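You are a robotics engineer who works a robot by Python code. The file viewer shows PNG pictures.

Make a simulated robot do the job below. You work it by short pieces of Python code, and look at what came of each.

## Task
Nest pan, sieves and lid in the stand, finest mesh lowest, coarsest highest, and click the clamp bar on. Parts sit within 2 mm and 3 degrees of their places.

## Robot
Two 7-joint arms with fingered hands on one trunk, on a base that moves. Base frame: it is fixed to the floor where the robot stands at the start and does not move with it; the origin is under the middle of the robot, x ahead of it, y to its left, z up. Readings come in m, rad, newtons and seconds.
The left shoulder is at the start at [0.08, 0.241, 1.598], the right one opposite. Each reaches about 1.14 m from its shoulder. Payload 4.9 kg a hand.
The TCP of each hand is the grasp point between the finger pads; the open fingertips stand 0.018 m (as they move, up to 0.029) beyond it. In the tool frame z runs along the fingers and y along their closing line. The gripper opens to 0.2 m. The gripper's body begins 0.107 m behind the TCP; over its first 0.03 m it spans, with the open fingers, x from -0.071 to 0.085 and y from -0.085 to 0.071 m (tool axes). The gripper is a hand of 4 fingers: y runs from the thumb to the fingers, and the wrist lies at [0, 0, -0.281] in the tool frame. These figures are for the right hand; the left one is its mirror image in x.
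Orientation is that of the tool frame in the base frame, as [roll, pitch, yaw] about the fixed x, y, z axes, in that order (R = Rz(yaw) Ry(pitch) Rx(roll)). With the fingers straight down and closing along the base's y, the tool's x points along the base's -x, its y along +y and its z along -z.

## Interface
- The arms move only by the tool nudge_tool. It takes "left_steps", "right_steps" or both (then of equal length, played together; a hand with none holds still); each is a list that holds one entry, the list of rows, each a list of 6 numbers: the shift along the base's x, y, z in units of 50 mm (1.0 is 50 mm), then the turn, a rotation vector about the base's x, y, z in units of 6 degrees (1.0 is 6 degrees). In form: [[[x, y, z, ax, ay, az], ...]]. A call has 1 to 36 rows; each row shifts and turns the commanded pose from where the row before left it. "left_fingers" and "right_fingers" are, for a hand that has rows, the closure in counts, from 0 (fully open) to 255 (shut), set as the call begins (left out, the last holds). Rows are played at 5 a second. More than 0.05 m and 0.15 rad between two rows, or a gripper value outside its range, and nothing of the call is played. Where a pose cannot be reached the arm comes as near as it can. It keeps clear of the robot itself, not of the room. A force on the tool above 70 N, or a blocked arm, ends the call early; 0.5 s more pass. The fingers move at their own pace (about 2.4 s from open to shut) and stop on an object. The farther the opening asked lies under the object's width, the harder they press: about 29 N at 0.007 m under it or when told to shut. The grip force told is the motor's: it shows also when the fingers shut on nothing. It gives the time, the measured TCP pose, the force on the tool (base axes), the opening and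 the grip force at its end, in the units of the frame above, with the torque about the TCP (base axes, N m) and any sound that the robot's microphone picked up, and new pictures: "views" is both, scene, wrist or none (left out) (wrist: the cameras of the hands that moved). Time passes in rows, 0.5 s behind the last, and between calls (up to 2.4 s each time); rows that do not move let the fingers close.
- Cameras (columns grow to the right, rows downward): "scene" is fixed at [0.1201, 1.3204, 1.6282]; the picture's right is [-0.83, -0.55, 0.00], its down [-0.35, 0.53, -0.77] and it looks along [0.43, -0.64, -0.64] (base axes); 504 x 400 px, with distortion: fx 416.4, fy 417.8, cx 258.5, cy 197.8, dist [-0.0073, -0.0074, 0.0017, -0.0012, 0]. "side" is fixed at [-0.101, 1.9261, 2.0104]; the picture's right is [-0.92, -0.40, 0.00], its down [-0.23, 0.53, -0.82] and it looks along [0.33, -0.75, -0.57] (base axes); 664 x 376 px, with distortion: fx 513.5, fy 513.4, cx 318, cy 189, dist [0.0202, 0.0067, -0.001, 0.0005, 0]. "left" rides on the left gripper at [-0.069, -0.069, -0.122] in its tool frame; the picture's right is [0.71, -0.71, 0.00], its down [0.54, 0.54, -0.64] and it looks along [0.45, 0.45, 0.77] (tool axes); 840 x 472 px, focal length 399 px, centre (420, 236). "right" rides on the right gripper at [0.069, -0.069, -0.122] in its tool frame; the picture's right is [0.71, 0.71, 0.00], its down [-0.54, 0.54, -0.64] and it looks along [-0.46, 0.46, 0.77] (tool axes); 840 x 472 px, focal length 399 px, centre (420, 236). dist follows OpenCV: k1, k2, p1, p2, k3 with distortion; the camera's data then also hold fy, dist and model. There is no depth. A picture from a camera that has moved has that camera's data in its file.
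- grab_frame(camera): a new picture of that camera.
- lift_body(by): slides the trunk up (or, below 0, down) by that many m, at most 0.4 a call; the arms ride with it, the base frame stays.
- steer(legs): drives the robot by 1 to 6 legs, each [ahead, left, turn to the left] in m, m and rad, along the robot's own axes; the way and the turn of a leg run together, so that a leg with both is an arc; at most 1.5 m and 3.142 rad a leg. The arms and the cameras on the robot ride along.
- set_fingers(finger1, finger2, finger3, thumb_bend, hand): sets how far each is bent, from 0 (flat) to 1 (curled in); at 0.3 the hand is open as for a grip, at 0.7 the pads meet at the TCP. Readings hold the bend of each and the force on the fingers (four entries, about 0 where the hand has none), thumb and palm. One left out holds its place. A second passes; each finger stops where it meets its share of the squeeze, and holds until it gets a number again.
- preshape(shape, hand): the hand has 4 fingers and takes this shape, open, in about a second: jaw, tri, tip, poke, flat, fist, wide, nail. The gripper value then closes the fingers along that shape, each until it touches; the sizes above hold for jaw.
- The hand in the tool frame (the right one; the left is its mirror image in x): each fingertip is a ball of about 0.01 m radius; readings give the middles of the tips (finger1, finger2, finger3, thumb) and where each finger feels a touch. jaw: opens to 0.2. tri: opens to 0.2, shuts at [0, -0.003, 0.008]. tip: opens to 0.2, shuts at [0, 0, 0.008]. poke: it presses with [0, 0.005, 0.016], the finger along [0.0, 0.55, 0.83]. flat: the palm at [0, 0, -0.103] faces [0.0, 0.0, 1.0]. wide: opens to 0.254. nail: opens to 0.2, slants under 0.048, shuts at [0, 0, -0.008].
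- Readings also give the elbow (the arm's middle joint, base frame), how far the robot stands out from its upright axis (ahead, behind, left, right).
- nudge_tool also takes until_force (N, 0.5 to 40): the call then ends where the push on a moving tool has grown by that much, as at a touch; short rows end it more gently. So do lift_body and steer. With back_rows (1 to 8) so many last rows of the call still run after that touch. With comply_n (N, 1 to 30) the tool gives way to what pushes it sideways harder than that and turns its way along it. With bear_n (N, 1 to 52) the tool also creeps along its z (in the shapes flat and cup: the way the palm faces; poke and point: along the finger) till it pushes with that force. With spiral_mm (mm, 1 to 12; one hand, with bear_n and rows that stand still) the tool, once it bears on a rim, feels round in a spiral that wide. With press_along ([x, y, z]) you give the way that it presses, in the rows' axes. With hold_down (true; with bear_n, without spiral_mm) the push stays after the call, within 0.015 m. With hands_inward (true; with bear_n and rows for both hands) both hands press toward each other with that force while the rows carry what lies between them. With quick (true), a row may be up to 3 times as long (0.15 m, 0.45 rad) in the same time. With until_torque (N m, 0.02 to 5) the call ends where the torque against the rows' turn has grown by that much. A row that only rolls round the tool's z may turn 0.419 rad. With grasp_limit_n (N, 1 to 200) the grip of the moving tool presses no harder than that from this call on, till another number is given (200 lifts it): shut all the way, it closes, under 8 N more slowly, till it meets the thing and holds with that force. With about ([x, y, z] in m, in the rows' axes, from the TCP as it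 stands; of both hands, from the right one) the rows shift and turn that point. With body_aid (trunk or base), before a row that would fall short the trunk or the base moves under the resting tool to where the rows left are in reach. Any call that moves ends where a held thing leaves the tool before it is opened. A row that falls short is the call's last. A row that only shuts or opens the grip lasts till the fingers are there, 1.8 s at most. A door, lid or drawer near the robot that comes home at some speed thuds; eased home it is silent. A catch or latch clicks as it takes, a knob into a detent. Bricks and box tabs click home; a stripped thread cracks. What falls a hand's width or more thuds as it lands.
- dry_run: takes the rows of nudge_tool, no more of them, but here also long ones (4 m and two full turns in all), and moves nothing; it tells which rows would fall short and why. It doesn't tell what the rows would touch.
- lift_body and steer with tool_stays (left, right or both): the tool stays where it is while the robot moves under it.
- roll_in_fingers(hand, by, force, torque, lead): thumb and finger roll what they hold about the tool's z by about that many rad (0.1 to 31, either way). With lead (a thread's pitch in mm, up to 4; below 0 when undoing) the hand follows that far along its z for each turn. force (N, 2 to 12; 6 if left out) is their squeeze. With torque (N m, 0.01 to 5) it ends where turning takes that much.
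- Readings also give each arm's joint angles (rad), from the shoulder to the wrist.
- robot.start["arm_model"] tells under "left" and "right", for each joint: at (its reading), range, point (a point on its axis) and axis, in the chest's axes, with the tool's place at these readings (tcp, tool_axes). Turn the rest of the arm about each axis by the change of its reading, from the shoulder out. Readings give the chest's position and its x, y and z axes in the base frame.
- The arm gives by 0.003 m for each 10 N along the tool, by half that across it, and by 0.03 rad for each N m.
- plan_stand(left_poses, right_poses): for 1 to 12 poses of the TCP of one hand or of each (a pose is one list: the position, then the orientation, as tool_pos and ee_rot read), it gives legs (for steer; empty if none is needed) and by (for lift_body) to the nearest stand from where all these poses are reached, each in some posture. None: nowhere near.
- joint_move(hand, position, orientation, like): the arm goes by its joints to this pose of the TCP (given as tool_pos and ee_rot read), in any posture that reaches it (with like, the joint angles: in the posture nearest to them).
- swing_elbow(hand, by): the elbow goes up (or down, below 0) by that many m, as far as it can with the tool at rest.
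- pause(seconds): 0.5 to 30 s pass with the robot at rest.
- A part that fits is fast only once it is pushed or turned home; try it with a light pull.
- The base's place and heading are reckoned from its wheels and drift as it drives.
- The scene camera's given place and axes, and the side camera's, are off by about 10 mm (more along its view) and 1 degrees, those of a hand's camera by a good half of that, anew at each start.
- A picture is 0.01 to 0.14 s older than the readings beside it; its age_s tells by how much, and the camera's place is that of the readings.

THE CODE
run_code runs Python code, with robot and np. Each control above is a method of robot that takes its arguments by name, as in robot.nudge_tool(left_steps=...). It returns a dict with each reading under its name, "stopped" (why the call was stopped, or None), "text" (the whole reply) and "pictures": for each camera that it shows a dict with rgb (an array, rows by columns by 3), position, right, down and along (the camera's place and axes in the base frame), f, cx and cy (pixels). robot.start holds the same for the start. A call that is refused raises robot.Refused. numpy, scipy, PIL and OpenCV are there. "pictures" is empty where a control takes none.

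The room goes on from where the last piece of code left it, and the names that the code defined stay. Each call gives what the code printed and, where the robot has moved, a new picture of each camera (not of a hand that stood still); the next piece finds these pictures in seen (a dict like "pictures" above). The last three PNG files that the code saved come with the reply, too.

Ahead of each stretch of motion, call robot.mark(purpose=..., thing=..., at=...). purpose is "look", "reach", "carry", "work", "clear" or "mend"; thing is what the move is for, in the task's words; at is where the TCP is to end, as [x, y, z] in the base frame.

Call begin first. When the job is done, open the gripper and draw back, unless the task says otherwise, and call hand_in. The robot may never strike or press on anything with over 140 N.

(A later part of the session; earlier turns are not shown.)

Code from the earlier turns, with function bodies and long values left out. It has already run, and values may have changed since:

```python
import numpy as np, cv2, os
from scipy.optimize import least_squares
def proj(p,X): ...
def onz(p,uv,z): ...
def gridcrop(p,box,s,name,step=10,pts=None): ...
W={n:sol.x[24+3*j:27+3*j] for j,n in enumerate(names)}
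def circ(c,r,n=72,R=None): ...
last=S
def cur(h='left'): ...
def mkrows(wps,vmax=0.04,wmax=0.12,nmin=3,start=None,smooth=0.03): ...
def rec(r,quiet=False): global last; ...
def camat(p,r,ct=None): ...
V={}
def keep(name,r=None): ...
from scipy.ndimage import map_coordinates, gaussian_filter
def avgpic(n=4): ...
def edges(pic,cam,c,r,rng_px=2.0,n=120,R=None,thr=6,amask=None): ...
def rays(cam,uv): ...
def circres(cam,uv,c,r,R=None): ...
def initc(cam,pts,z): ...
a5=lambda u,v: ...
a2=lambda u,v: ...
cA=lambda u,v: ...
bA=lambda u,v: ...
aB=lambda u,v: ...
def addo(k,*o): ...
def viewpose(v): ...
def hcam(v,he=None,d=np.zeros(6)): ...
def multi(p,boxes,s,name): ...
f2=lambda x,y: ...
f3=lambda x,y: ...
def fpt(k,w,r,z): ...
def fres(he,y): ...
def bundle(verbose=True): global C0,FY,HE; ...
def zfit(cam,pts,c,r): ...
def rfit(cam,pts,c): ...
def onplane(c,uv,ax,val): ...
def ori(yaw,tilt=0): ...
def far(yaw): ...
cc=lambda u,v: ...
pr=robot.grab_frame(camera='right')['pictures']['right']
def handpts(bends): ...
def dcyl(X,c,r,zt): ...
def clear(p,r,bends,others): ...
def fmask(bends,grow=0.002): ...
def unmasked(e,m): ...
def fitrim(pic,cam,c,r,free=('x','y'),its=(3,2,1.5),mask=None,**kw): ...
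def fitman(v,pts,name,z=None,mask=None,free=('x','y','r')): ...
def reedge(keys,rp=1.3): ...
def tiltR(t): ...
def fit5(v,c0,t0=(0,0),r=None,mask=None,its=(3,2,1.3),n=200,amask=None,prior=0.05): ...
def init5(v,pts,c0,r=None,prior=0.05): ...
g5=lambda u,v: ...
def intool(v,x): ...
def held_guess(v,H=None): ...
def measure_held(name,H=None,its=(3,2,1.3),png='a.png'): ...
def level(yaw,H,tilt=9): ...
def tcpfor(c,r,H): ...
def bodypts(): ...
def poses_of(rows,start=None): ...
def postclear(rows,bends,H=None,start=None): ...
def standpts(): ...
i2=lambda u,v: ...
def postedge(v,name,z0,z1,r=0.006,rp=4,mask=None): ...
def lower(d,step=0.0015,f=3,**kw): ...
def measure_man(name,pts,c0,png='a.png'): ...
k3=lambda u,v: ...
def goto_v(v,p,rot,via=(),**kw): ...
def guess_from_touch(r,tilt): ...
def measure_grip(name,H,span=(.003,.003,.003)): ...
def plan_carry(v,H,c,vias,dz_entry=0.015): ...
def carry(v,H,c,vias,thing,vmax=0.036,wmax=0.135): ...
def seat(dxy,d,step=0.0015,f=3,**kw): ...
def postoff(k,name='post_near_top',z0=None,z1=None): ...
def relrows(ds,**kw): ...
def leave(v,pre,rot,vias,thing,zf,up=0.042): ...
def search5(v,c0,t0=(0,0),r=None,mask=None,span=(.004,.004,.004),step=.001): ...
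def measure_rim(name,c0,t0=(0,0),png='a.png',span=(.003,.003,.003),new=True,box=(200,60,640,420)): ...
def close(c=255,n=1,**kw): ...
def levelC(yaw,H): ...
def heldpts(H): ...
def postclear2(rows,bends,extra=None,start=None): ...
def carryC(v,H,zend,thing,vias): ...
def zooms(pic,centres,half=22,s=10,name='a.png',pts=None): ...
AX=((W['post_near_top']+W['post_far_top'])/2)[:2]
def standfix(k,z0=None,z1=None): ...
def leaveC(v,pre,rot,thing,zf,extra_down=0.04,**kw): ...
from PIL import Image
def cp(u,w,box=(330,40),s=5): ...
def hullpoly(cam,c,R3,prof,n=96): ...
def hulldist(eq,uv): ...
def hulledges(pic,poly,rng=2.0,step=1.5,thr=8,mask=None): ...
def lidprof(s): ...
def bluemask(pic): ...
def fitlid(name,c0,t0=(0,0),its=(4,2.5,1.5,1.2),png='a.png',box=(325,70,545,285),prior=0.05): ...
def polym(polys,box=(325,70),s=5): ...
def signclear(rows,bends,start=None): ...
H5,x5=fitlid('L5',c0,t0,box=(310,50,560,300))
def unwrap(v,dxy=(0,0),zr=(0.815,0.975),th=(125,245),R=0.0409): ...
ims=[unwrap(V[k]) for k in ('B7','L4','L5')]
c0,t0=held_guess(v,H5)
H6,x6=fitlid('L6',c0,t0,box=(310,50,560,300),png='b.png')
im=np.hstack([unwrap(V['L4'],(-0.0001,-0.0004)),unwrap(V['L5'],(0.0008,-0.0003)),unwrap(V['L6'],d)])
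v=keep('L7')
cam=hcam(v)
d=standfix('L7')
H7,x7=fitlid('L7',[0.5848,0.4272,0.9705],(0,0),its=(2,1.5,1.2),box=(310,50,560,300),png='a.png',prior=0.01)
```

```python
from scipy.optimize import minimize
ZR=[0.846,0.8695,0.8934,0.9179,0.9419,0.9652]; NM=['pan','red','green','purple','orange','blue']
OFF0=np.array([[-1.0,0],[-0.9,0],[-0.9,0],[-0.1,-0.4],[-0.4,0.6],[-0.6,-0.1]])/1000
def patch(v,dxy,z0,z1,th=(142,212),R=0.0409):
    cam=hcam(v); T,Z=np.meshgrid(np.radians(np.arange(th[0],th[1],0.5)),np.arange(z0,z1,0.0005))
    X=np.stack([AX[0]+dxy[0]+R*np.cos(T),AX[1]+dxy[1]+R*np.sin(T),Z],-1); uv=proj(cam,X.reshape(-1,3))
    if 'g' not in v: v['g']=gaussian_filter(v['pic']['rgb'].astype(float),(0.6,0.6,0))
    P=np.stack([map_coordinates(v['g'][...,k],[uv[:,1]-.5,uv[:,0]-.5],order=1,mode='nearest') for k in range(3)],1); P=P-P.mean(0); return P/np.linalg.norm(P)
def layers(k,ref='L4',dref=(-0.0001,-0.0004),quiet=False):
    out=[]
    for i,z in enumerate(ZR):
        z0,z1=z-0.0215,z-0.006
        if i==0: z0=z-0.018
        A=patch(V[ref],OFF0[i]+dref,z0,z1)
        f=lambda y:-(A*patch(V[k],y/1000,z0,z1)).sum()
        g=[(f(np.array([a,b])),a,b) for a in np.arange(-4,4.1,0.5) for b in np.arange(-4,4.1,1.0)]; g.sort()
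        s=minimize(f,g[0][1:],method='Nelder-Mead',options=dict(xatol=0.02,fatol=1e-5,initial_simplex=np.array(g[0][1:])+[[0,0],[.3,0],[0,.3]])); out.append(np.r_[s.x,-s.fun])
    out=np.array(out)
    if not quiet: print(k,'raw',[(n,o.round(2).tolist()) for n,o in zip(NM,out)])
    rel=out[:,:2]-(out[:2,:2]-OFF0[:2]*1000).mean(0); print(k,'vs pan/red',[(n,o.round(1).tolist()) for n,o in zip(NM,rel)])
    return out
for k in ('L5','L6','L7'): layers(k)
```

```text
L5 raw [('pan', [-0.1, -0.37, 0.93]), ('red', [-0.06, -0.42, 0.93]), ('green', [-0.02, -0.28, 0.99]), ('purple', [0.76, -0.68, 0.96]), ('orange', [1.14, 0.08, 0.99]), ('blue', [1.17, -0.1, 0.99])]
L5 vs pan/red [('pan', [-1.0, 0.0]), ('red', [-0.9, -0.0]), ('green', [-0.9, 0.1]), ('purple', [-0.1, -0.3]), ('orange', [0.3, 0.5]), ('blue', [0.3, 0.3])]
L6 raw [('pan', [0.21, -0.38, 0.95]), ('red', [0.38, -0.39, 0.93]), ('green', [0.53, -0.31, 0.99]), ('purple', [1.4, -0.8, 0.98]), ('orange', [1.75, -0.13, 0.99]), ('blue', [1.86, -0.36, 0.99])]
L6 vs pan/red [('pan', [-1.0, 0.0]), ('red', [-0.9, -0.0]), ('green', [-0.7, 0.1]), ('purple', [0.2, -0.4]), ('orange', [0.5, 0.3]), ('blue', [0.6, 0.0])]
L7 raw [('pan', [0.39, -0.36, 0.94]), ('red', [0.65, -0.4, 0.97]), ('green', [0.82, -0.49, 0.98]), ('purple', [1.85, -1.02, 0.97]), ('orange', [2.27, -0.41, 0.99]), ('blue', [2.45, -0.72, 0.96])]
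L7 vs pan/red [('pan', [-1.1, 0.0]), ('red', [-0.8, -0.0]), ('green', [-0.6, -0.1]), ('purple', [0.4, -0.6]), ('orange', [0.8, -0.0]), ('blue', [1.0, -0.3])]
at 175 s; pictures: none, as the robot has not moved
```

```python
relrows([(-0.0006,0.0003,0.0004),(-0.0006,0.0003,0.0004)])
print(last['left_fingertips'],last['left_finger forces'])
robot.mark(purpose="clear",thing="lid",at=[0.585,0.426,1.02])
relrows([(0,0,0),(0,0,0.001),(0,0,0.002),(0,0,0.005),(0,0,0.01),(0,0,0.01),(0,0,0.005)],left_fingers=185)
v=keep('L8'); v['pic']=avgpic(4); cam=hcam(v)
d=standfix('L8'); print(d); layers('L8')
gridcrop(v['pic'],(310,20,560,270),5,'b.png',pts=np.vstack([proj(cam,circ(np.r_[AX+d,0.9690],0.0400)),proj(cam,circ(np.r_[AX+d,0.9690+0.0198],0.0086,24))]))
```

```text
stopped: None t 177.7
  tool_pos [0.5846, 0.426, 0.9916]
  ee_rot [-3.126, 0.011, 0.87]
  ft_force [1.1, 0.3, 2.7]
  ft_torque [0.0, 0.0, 0.04]
  opening 0.0348
  grip_force 2.7
  bend [0.68, 0.67, 0.66, 0.6]
  finger forces [4.6, 1.5, 5.2, 0.0, 0.0, 0.1]
  fingertips [[-0.0166, -0.0008, 0.0081], [0.0004, 0.0201, 0.0071], [0.021, -0.0001, 0.0081], [-0.0002, -0.0314, 0.0074]]
  joint angles [-0.634, 0.998, 1.662, 1.833, -1.011, -1.641, -1.908]
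  ["left joints allow a turn about the tool's z of: [1.396, -5.061]"]
  touch [[-0.0096, 0.0008, 0.0097], [0.0016, 0.011, 0.0067], [0.0143, 0.0016, 0.0105], None]
[[-0.0166, -0.0008, 0.0081], [0.0004, 0.0201, 0.0071], [0.021, -0.0001, 0.0081], [-0.0002, -0.0314, 0.0074]] [4.6, 1.5, 5.2, 0.0, 0.0, 0.1]
stopped: None t 180.2
  tool_pos [0.5838, 0.4254, 1.0229]
  ee_rot [-3.126, 0.011, 0.87]
  ft_force [0.6, 0.7, 0.1]
  ft_torque [0.01, 0.0, 0.0]
  opening 0.0554
  grip_force 0.0
  bend [0.59, 0.59, 0.59, 0.59]
  finger forces [0.0, 0.1, 0.1, 0.0, 0.1, 0.0]
  fingertips [[-0.0385, -0.0009, 0.0082], [0.0, 0.0382, 0.0079], [0.0375, -0.0002, 0.0087], [0.0, -0.0365, 0.0076]]
  joint angles [-0.63, 1.019, 1.618, 1.874, -1.044, -1.695, -1.927]
  ["left joints allow a turn about the tool's z of: [1.222, -5.061]"]
  touch None
  post_near_top 10 z 0.83 1.008 off mm -0.71 0.12
  post_far_top 3 z 0.836 0.87 off mm 0.31 0.22
[ 0.0009 -0.0001]
L8 raw [('pan', [0.39, -0.23, 0.9]), ('red', [0.52, -0.13, 0.91]), ('green', [0.69, -0.17, 0.98]), ('purple', [1.56, -0.7, 0.92]), ('orange', [2.19, -0.12, 0.98]), ('blue', [2.21, -0.25, 0.98])]
L8 vs pan/red [('pan', [-1.0, -0.0]), ('red', [-0.9, 0.0]), ('green', [-0.7, 0.0]), ('purple', [0.2, -0.5]), ('orange', [0.8, 0.1]), ('blue', [0.8, -0.1])]
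at 180 s; pictures: scene, left, side, b.png
```

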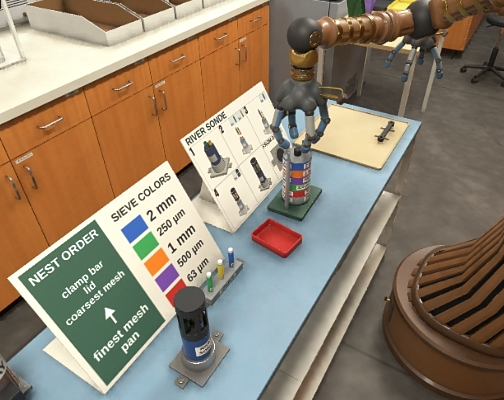

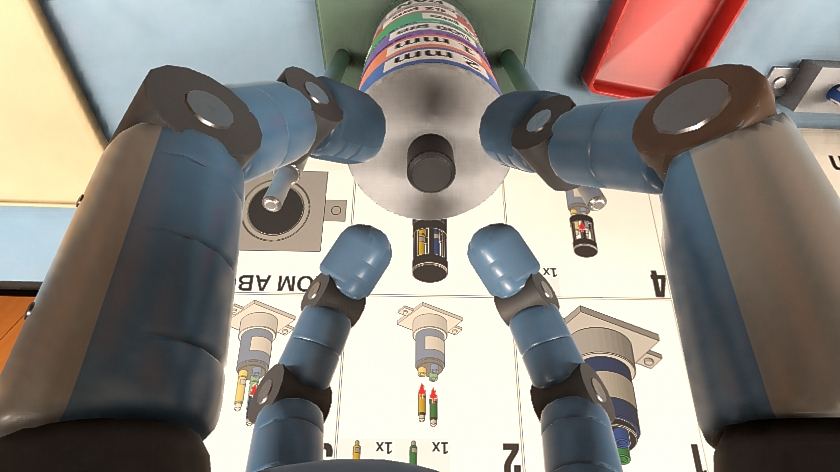

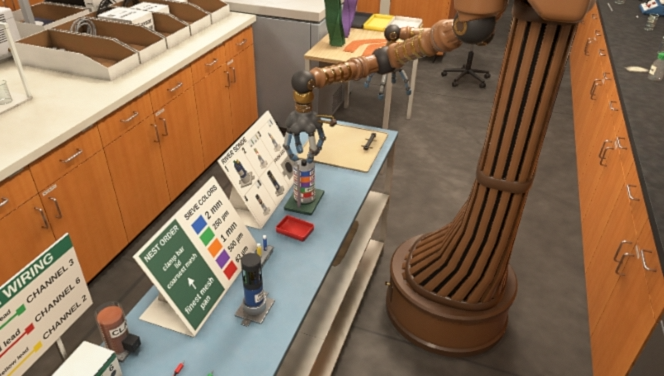

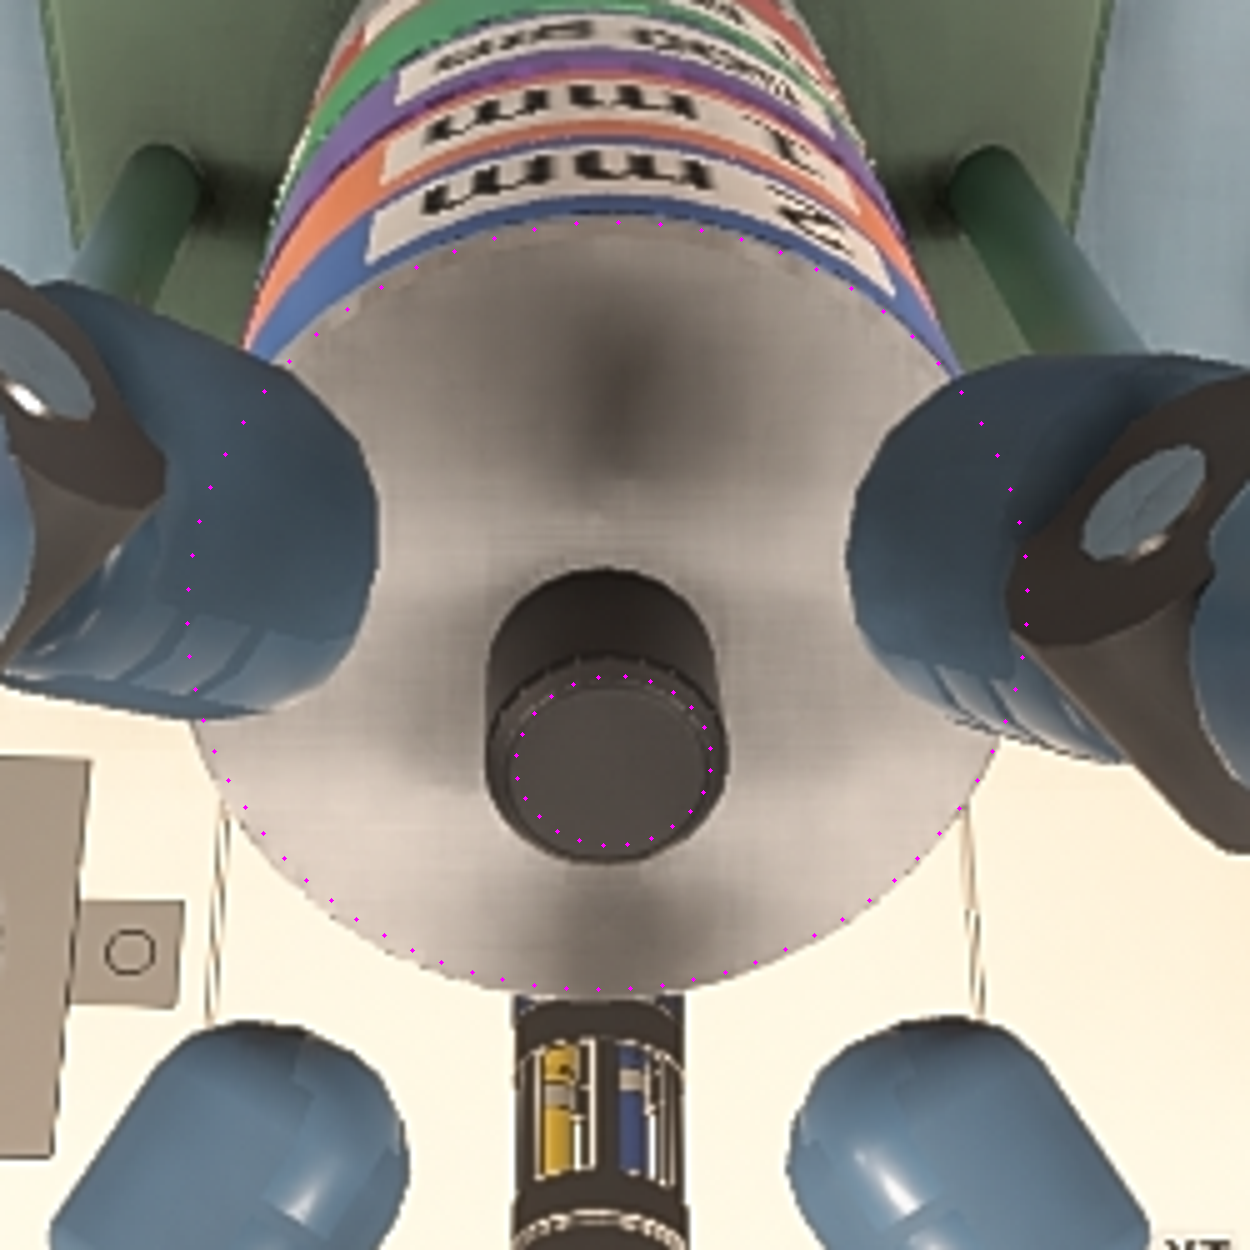

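```python
v=V['L8']; v['pic']=avgpic(6); v.pop('g',None); cam=hcam(v)
def pinpts(nm,dd=(0,0)):
    c=W[nm][:2]+dd
    return np.vstack([proj(cam,circ(np.r_[c,1.0133],0.0025,16)),proj(cam,circ(np.r_[c,1.0105],0.004,24)),proj(cam,circ(np.r_[c,0.9893],0.006,24))])
gridcrop(v['pic'],(245,150,325,230),10,'a.png',pts=pinpts('post_far_top',d))
gridcrop(v['pic'],(550,150,630,230),10,'b.png',pts=pinpts('post_near_top',d))
Image.fromarray(np.hstack([np.array(Image.open('a.png')),np.array(Image.open('b.png'))])).save('a.png')
FM=fmask(v['r']['left_bend'],0.001)
H8,x8=fitlid('L8',np.r_[AX+d+[0.001,-0.0006],0.969],(0,0),its=(1.6,1.3,1.2),box=(310,20,560,270),png='b.png',prior=0.01)
print('err',x8[:2]-AX-d)
```

```text
lid [0.5853 0.427  0.9725] tilt [0.01 0.35] 351 369 0.22 in tool (array([0.002 , 0.0011, 0.0506]), array([-0.0067, -0.0095, -0.9999]))
err [-0.001  -0.0008]
at 180 s; pictures: a.png, b.png
```

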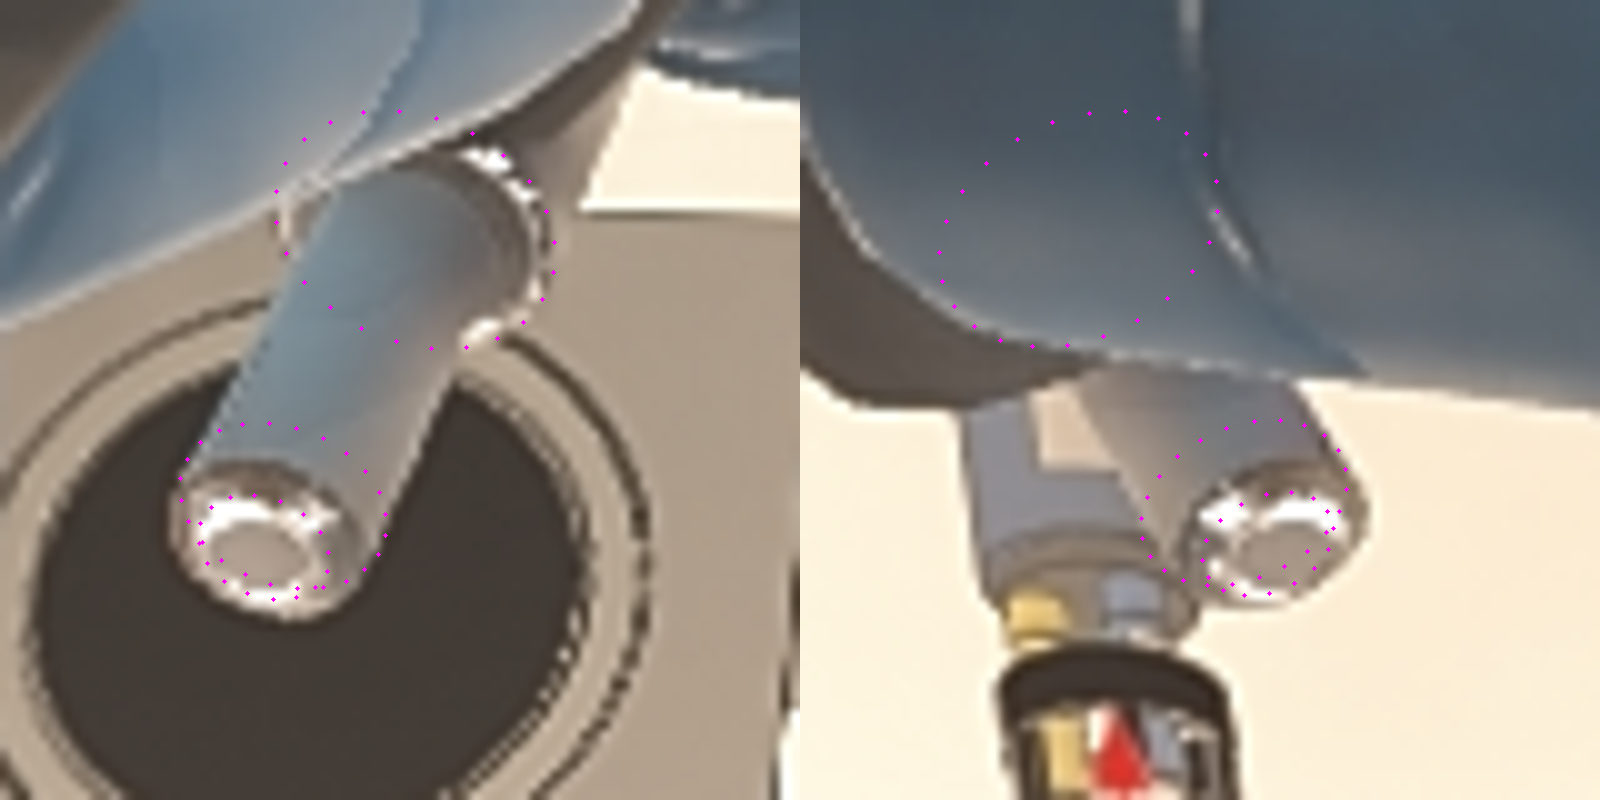

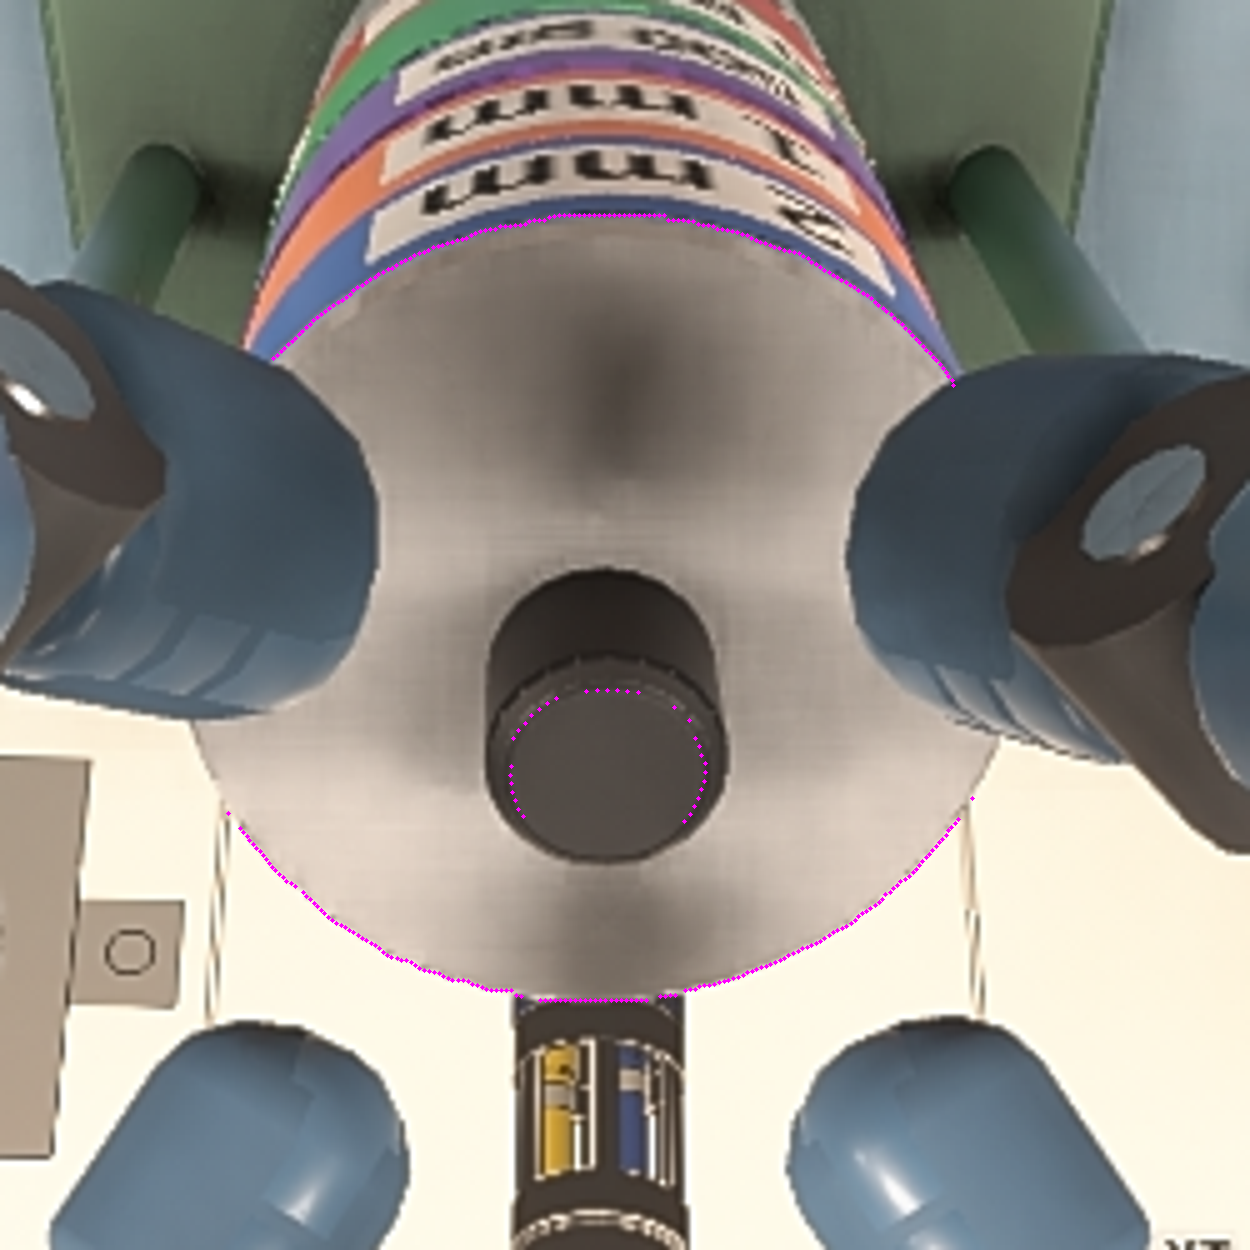

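```python
def avgcam(k,n=12):
    ps=[robot.grab_frame(camera=k)['pictures'][k] for i in range(n)]
    q=dict(ps[0]); q['f32']=np.mean([p['rgb'].astype(float) for p in ps],0); q['rgb']=q['f32'].round().astype(np.uint8); return q
q=avgcam('scene'); gridcrop(q,(272,135,322,215),14,'a.png')
import matplotlib; matplotlib.use('Agg')
import matplotlib.pyplot as plt
fig,ax=plt.subplots(figsize=(12,6))
ys=np.arange(150,206); xs=298.5-(ys-166)*0.075
pr=np.stack([np.mean([map_coordinates(q['f32'][...,k],[ys,xs+o-.5],order=1) for o in(-1,0,1)],0) for k in range(3)],1)
for k,c in enumerate('rgb'): ax.plot(ys+.5,pr[:,k],c+'.-')
ax.set_xticks(np.arange(150,207,2)); ax.grid(); fig.savefig('b.png')
```

```text
Traceback (most recent call last):
  File "code102", line 5, in <module>
    import matplotlib; matplotlib.use('Agg')
    ^^^^^^^^^^^^^^^^^
ModuleNotFoundError: No module named 'matplotlib'
at 180 s; pictures: a.png
```

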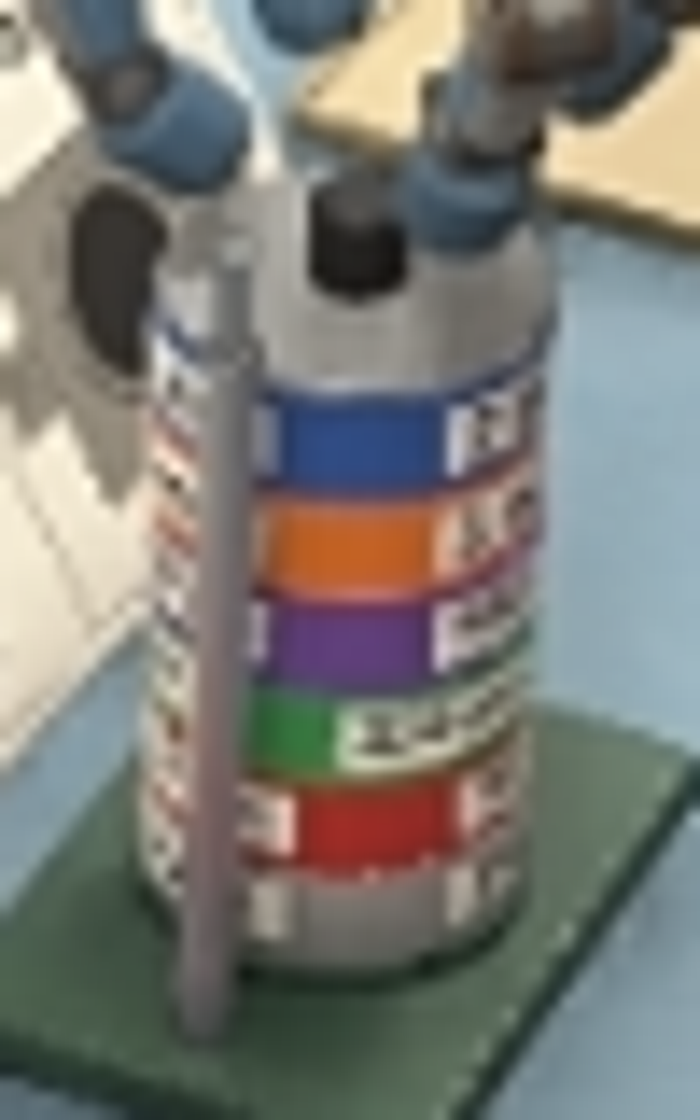

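```python
BC=(W['eye_near']+W['eye_far'])/2
tiles=[]
for k,vv in V.items():
    c=hcam(vv); dd=BC-c['position']
    if dd@c['along']<0.05 or np.linalg.norm(dd)>0.4: continue
    uv=proj(c,np.array([BC,W['eye_near'],W['eye_far']]))
    ins=[(0<a<840 and 0<b<472) for a,b in uv]
    if any(ins): print(k,uv.round().tolist(),np.linalg.norm(dd).round(3),c['position'].round(3))
```

```text
B [[539.0, 25.0], [542.0, 143.0], [533.0, -155.0]] 0.226 [ 0.543 -0.165  1.037]
B2 [[539.0, 26.0], [543.0, 143.0], [534.0, -155.0]] 0.226 [ 0.543 -0.165  1.037]
C [[623.0, 18.0], [610.0, 170.0], [648.0, -278.0]] 0.169 [ 0.541 -0.161  0.977]
D [[248.0, 242.0], [218.0, 146.0], [268.0, 307.0]] 0.248 [0.579 0.071 0.975]
E [[219.0, 290.0], [174.0, 192.0], [247.0, 352.0]] 0.228 [0.58  0.07  0.939]
F [[218.0, 291.0], [174.0, 192.0], [246.0, 353.0]] 0.228 [0.58  0.07  0.939]
G [[218.0, 291.0], [174.0, 193.0], [246.0, 353.0]] 0.228 [0.58  0.07  0.939]
H [[258.0, 201.0], [246.0, 109.0], [265.0, 264.0]] 0.264 [0.563 0.083 0.995]
U [[602.0, 259.0], [599.0, 325.0], [608.0, 159.0]] 0.232 [ 0.541 -0.281  0.971]
U2 [[618.0, 307.0], [611.0, 371.0], [629.0, 206.0]] 0.212 [ 0.54  -0.278  0.939]
U3 [[618.0, 307.0], [611.0, 371.0], [630.0, 206.0]] 0.211 [ 0.54  -0.278  0.939]
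U4 [[618.0, 308.0], [611.0, 371.0], [629.0, 206.0]] 0.212 [ 0.54  -0.278  0.939]
U5 [[618.0, 307.0], [611.0, 371.0], [630.0, 206.0]] 0.211 [ 0.54  -0.278  0.939]
B1 [[52.0, 132.0], [199.0, 137.0], [-99.0, 127.0]] 0.244 [0.399 0.047 0.989]
B3 [[-22.0, 181.0], [155.0, 186.0], [-203.0, 176.0]] 0.222 [0.397 0.048 0.952]
B4 [[-22.0, 180.0], [154.0, 185.0], [-205.0, 175.0]] 0.222 [0.397 0.048 0.952]
at 180 s; pictures: none, as the robot has not moved
```

```python
def tile(k,box,size):
    im=Image.fromarray(V[k]['pic']['rgb']).crop(box); s=size/max(im.size); return np.array(im.resize((int(im.width*s),int(im.height*s)),Image.BICUBIC))
Image.fromarray(np.hstack([tile('B',(440,0,640,200),600),tile('C',(510,0,730,220),600)])).save('a.png')
Image.fromarray(np.hstack([tile('U',(490,130,720,360),600),tile('H',(150,80,370,300),600)])).save('b.png')
Image.fromarray(np.hstack([tile('B1',(0,20,240,260),600),tile('B3',(0,60,240,300),600)])).save('c.png')
```

```text
at 180 s; pictures: a.png, b.png, c.png
```

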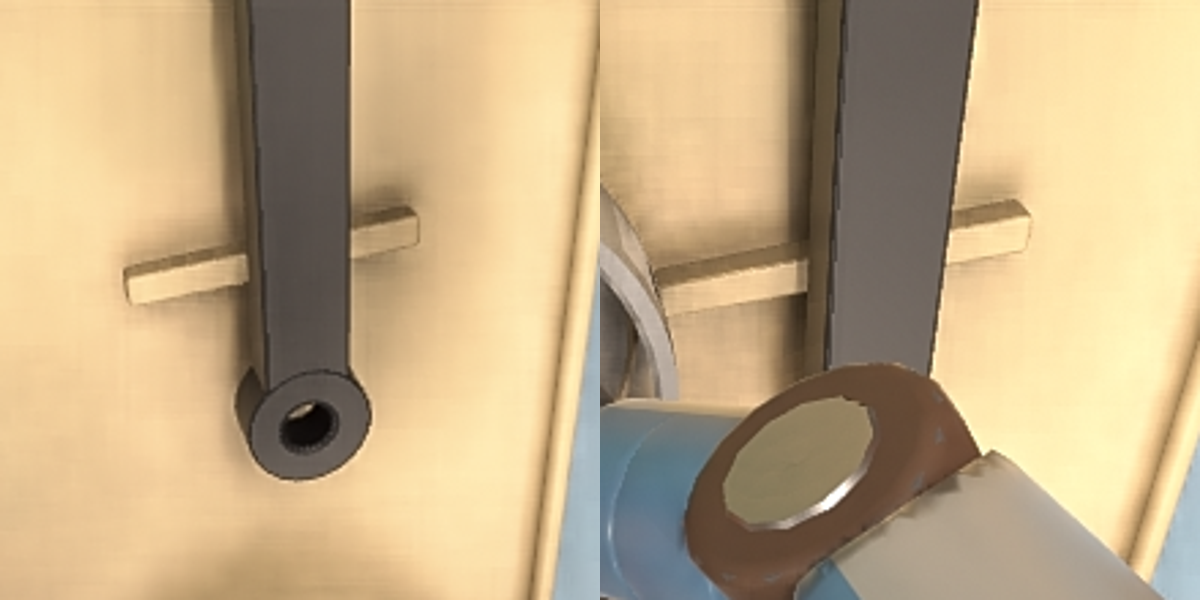

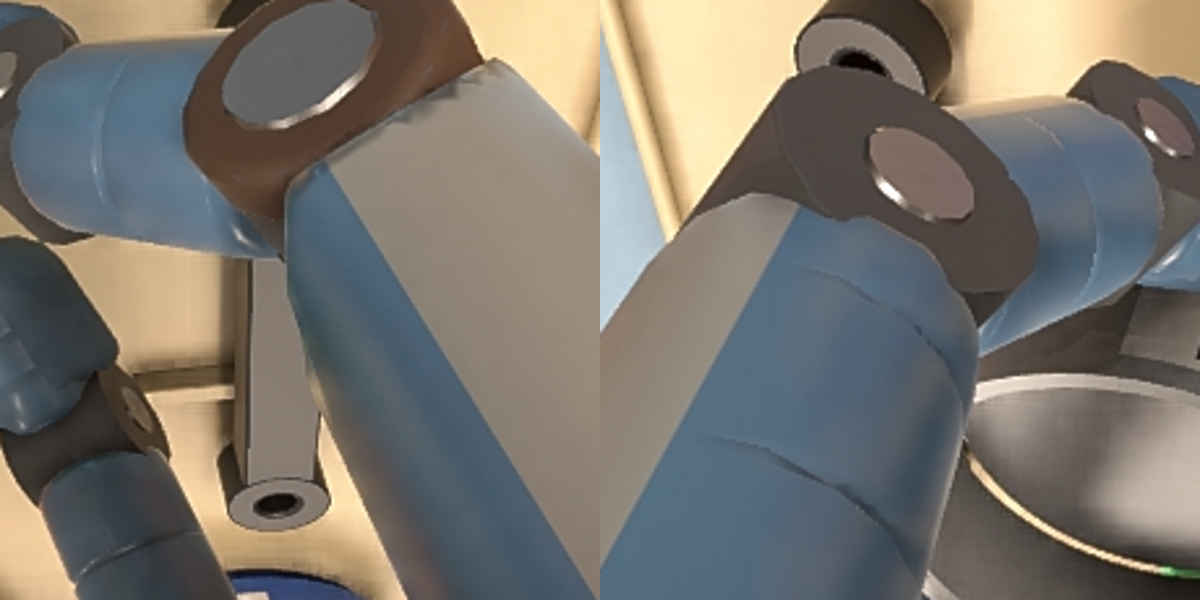

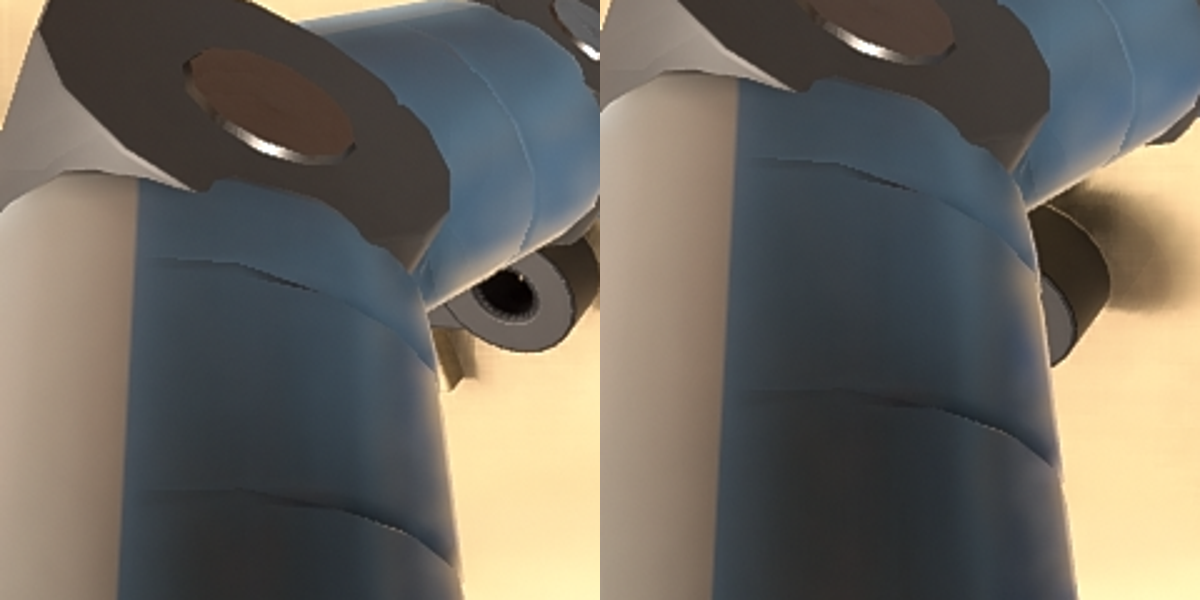

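```python
v=V['L8']; st=viewpose(v); p=st[0]
pre=np.r_[BC[:2],0.862]; rot=ori(-42)
wp=[(np.r_[p[:2],1.052],None),((0.575,0.30,1.05),ori(-110)),(pre+[0.003,0.03,0.035],rot),(pre,rot)]
rows=mkrows(wp,0.04,0.12,start=st,smooth=0.016)
pc=postclear2(rows,last['left_bend'],start=st); sg=signclear(rows,last['left_bend'],start=st); print(len(rows),pc,sg)
t=robot.dry_run(left_steps=[rows+[[0,0,-0.035/0.05,0,0,0]]])['text']; print(t)
# the later carry with this yaw
top=np.r_[AX,1.06]
rows2=mkrows([(np.r_[BC[:2],0.9],None),((0.575,0.22,1.06),ori(-39.9)),(top,ori(-39.9)),(top-[0,0,0.06],ori(-39.9))],0.1,0.3,start=(pre,rot))
print(robot.dry_run(left_steps=[mkrows(wp,0.1,0.3,start=st,smooth=0.016)+rows2])['text'])
```

```text
18 (0.0129, 'post_far_top', array([0.577, 0.327, 1.05 ]), array([0.036, 0.   , 0.009, 0.012])) (np.float64(0.1484), array([0.584, 0.426, 1.023]), array([ 0.   ,  0.056, -0.009,  0.014]))
every row is in reach
left fingertips at the last pose, as now bent (base frame): [[0.522, -0.133, 0.819], [0.519, -0.079, 0.819], [0.465, -0.082, 0.818], [0.469, -0.135, 0.819]]
every row is in reach
left fingertips at the last pose, as now bent (base frame): [[0.615, 0.403, 0.992], [0.61, 0.456, 0.992], [0.556, 0.451, 0.991], [0.562, 0.399, 0.992]]
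at 180 s; pictures: scene, side
```

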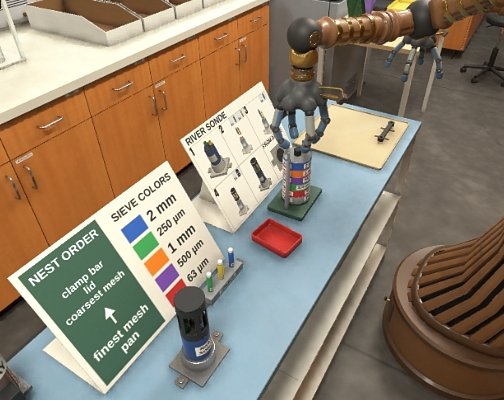

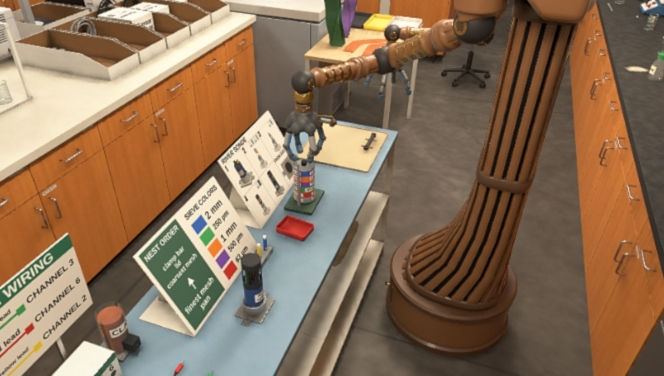

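```python
pre=np.r_[BC[:2],0.857]
wp=[(np.r_[p[:2],1.054],None),((0.575,0.30,1.052),ori(-110)),(pre+[0.003,0.03,0.04],rot),(pre,rot)]
rows=mkrows(wp,0.038,0.12,start=st,smooth=0.016)
print(len(rows),postclear2(rows,last['left_bend'],start=st))
robot.mark(purpose="reach",thing="clamp bar",at=[float(BC[0]),float(BC[1]),0.828])
r=rec(robot.nudge_tool(left_steps=[rows+[[0.]*6]]))
v=keep('K1'); v['pic']=avgpic(4); cam=hcam(v)
pts=np.vstack([proj(cam,circ(W[k],rr,24)) for k in('eye_near','eye_far') for rr in(0.0045,0.012)])
gridcrop(v['pic'],(270,0,590,330),4,'a.png',pts=pts)
```

```text
19 (0.0152, 'post_far_top', array([0.577, 0.323, 1.052]), array([0.036, 0.   , 0.009, 0.012]))
stopped: None t 184.9
  tool_pos [0.4926, -0.1054, 0.8567]
  ee_rot [3.141, -0.001, 2.408]
  ft_force [0.9, -0.2, 0.3]
  ft_torque [0.0, 0.02, -0.03]
  opening 0.0554
  grip_force 0.1
  bend [0.59, 0.59, 0.59, 0.59]
  finger forces [0.0, 0.0, 0.1, 0.1, 0.0, 0.1]
  fingertips [[-0.0385, -0.0009, 0.0082], [0.0, 0.0382, 0.0079], [0.0375, -0.0002, 0.0087], [0.0, -0.0365, 0.0076]]
  joint angles [-1.51, 1.25, 2.122, 1.621, -1.168, -1.068, 0.529]
  ["left joints allow a turn about the tool's z of: [4.189, -2.618]"]
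at 185 s; pictures: scene, left, side, a.png
```

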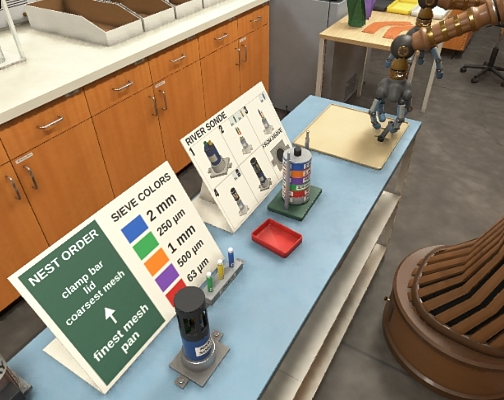

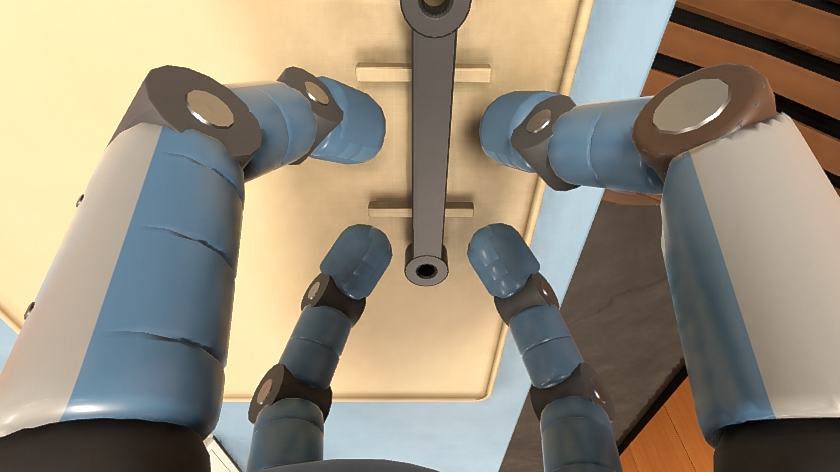

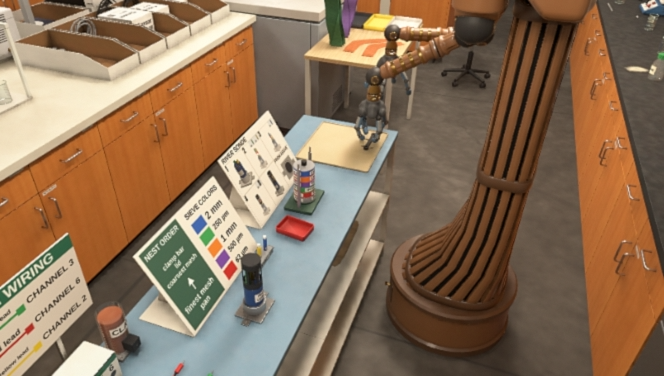

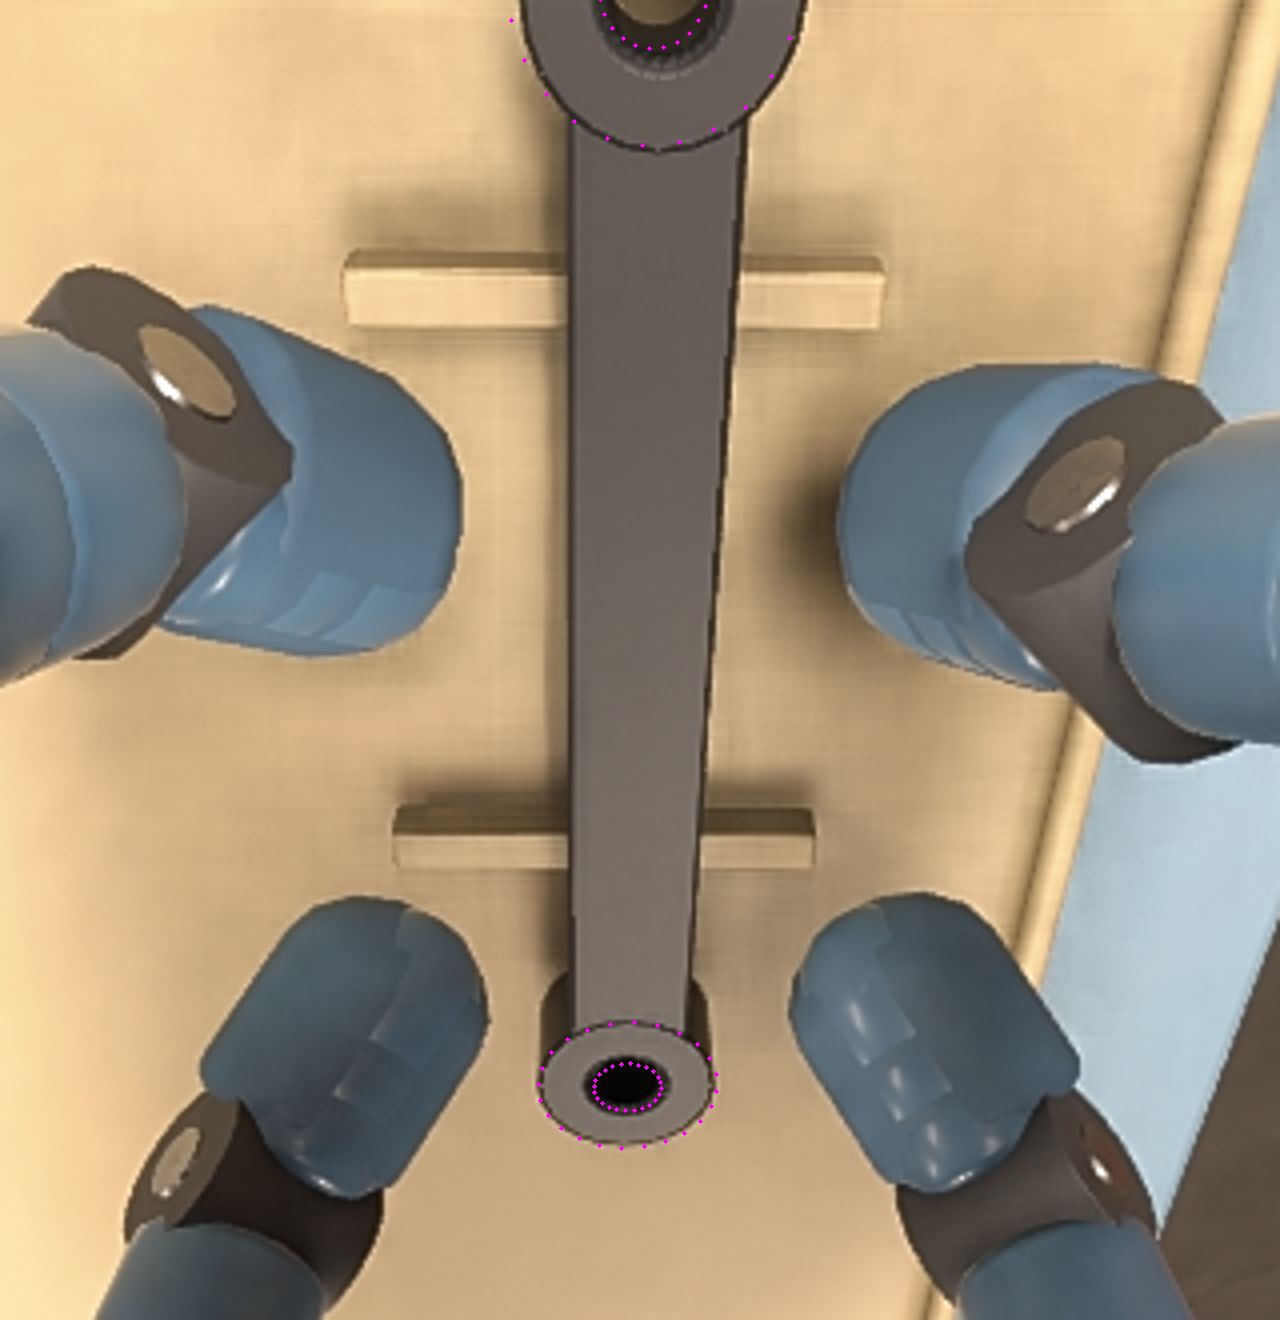

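```python
v=V['K1']; cam=hcam(v); print(viewpose(v)[0])
def cq(u_,w_): return [270+u_/4,w_/4]
def dark_ring(pic,cam,c,r,rng=2.5,n=90,R=None):
    """centre of the thin dark line round an eye's top face"""
    img=gaussian_filter(pic['rgb'].astype(float).mean(2),0.5); uv=proj(cam,circ(c,r,n,R)); t=np.roll(uv,-1,0)-np.roll(uv,1,0); t/=np.linalg.norm(t,axis=1)[:,None]; nn=np.c_[t[:,1],-t[:,0]]
    s=np.arange(-rng,rng+.01,.1); out=[]
    for i in range(n):
        if not(3<uv[i,0]<837 and 3<uv[i,1]<469): continue
        pr=np.mean([map_coordinates(img,[(uv[i]+o*t[i]+s[:,None]*nn[i])[:,1]-.5,(uv[i]+o*t[i]+s[:,None]*nn[i])[:,0]-.5],order=1) for o in(-1,0,1)],0); j=pr.argmin()
        if 2<j<len(s)-3 and min(pr[0],pr[-1])-pr[j]>6: out.append(uv[i]+s[j]*nn[i])
    return np.array(out)
eF=dark_ring(v['pic'],cam,W['eye_far']+[-.0007,0,0],0.0117); eN=dark_ring(v['pic'],cam,W['eye_near'],0.0117)
for z in (0.824,0.825,0.826):
    o=[]
    for e,c0 in((eF,W['eye_far']),(eN,W['eye_near'])):
        s=least_squares(lambda y:circres(cam,e,np.r_[y[:2],z],y[2]),np.r_[c0[:2],0.0117],x_scale=.001,loss='cauchy',f_scale=.4); o.append(s.x)
    o=np.array(o); dd=o[1,:2]-o[0,:2]; print(z,o.round(4).tolist(),'len',np.linalg.norm(dd).round(4),'az',np.degrees(np.arctan2(dd[1],dd[0])).round(2),'mid',o[:,:2].mean(0))
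for z in (0.811,0.812,0.813):
    print(z,[onz(cam,np.array(cq(*q)),z).round(4).tolist() for q in((345,268),(345,327),(883,275),(883,328),(394,835),(394,867),(815,838),(815,867))])
print('cleat foot',[onz(cam,np.array(cq(*q)),0.806).round(4).tolist() for q in((355,250),(875,257),(400,806),(812,810))])
print('bar top',[onz(cam,np.array(cq(*q)),0.824).round(4).tolist() for q in((572,200),(738,200),(574,900),(693,900))])
print('eye foot',[onz(cam,np.array(cq(*q)),z).round(4).tolist() for z in(0.811,0.812,0.813) for q in((541,1020),(711,1020),(570,973))])
gridcrop(v['pic'],(390,225,465,300),12,'a.png',pts=np.vstack([proj(cam,circ(np.r_[o[1,:2]*0+W['eye_near'][:2],z],0.012,48)) for z in(0.812,0.825)]))
```

```text
[ 0.4927 -0.1058  0.8566]
0.824 [[0.4954, -0.1698, 0.0114], [0.4896, -0.0425, 0.0115]] len 0.1274 az 92.63 mid [ 0.4925 -0.1062]
0.825 [[0.4955, -0.17, 0.0113], [0.4897, -0.0435, 0.0114]] len 0.1266 az 92.63 mid [ 0.4926 -0.1067]
0.826 [[0.4955, -0.1701, 0.0112], [0.4898, -0.0446, 0.0114]] len 0.1257 az 92.63 mid [ 0.4927 -0.1073]
0.811 [[0.5242, -0.1426, 0.811], [0.5244, -0.1368, 0.811], [0.4709, -0.145, 0.811], [0.47, -0.1398, 0.811], [0.5211, -0.0729, 0.811], [0.5212, -0.0678, 0.811], [0.4674, -0.0753, 0.811], [0.4668, -0.0707, 0.811]]
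0.812 [[0.524, -0.143, 0.812], [0.5243, -0.1372, 0.812], [0.4711, -0.1453, 0.812], [0.4702, -0.1402, 0.812], [0.521, -0.0737, 0.812], [0.5211, -0.0685, 0.812], [0.4677, -0.0761, 0.812], [0.467, -0.0715, 0.812]]
0.813 [[0.5239, -0.1433, 0.813], [0.5242, -0.1376, 0.813], [0.4713, -0.1456, 0.813], [0.4704, -0.1405, 0.813], [0.5209, -0.0744, 0.813], [0.521, -0.0693, 0.813], [0.4679, -0.0768, 0.813], [0.4672, -0.0722, 0.813]]
cleat foot [[0.5237, -0.1428, 0.806], [0.471, -0.1451, 0.806], [0.5207, -0.0739, 0.806], [0.4674, -0.0761, 0.806]]
bar top [[0.5022, -0.1539, 0.824], [0.4875, -0.1547, 0.824], [0.4981, -0.0741, 0.824], [0.4837, -0.0748, 0.824]]
eye foot [[0.5013, -0.0415, 0.811], [0.4774, -0.0428, 0.811], [0.4976, -0.0506, 0.811], [0.5013, -0.0425, 0.812], [0.4776, -0.0437, 0.812], [0.4977, -0.0515, 0.812], [0.5013, -0.0434, 0.813], [0.4777, -0.0447, 0.813], [0.4977, -0.0524, 0.813]]
at 185 s; pictures: a.png
```

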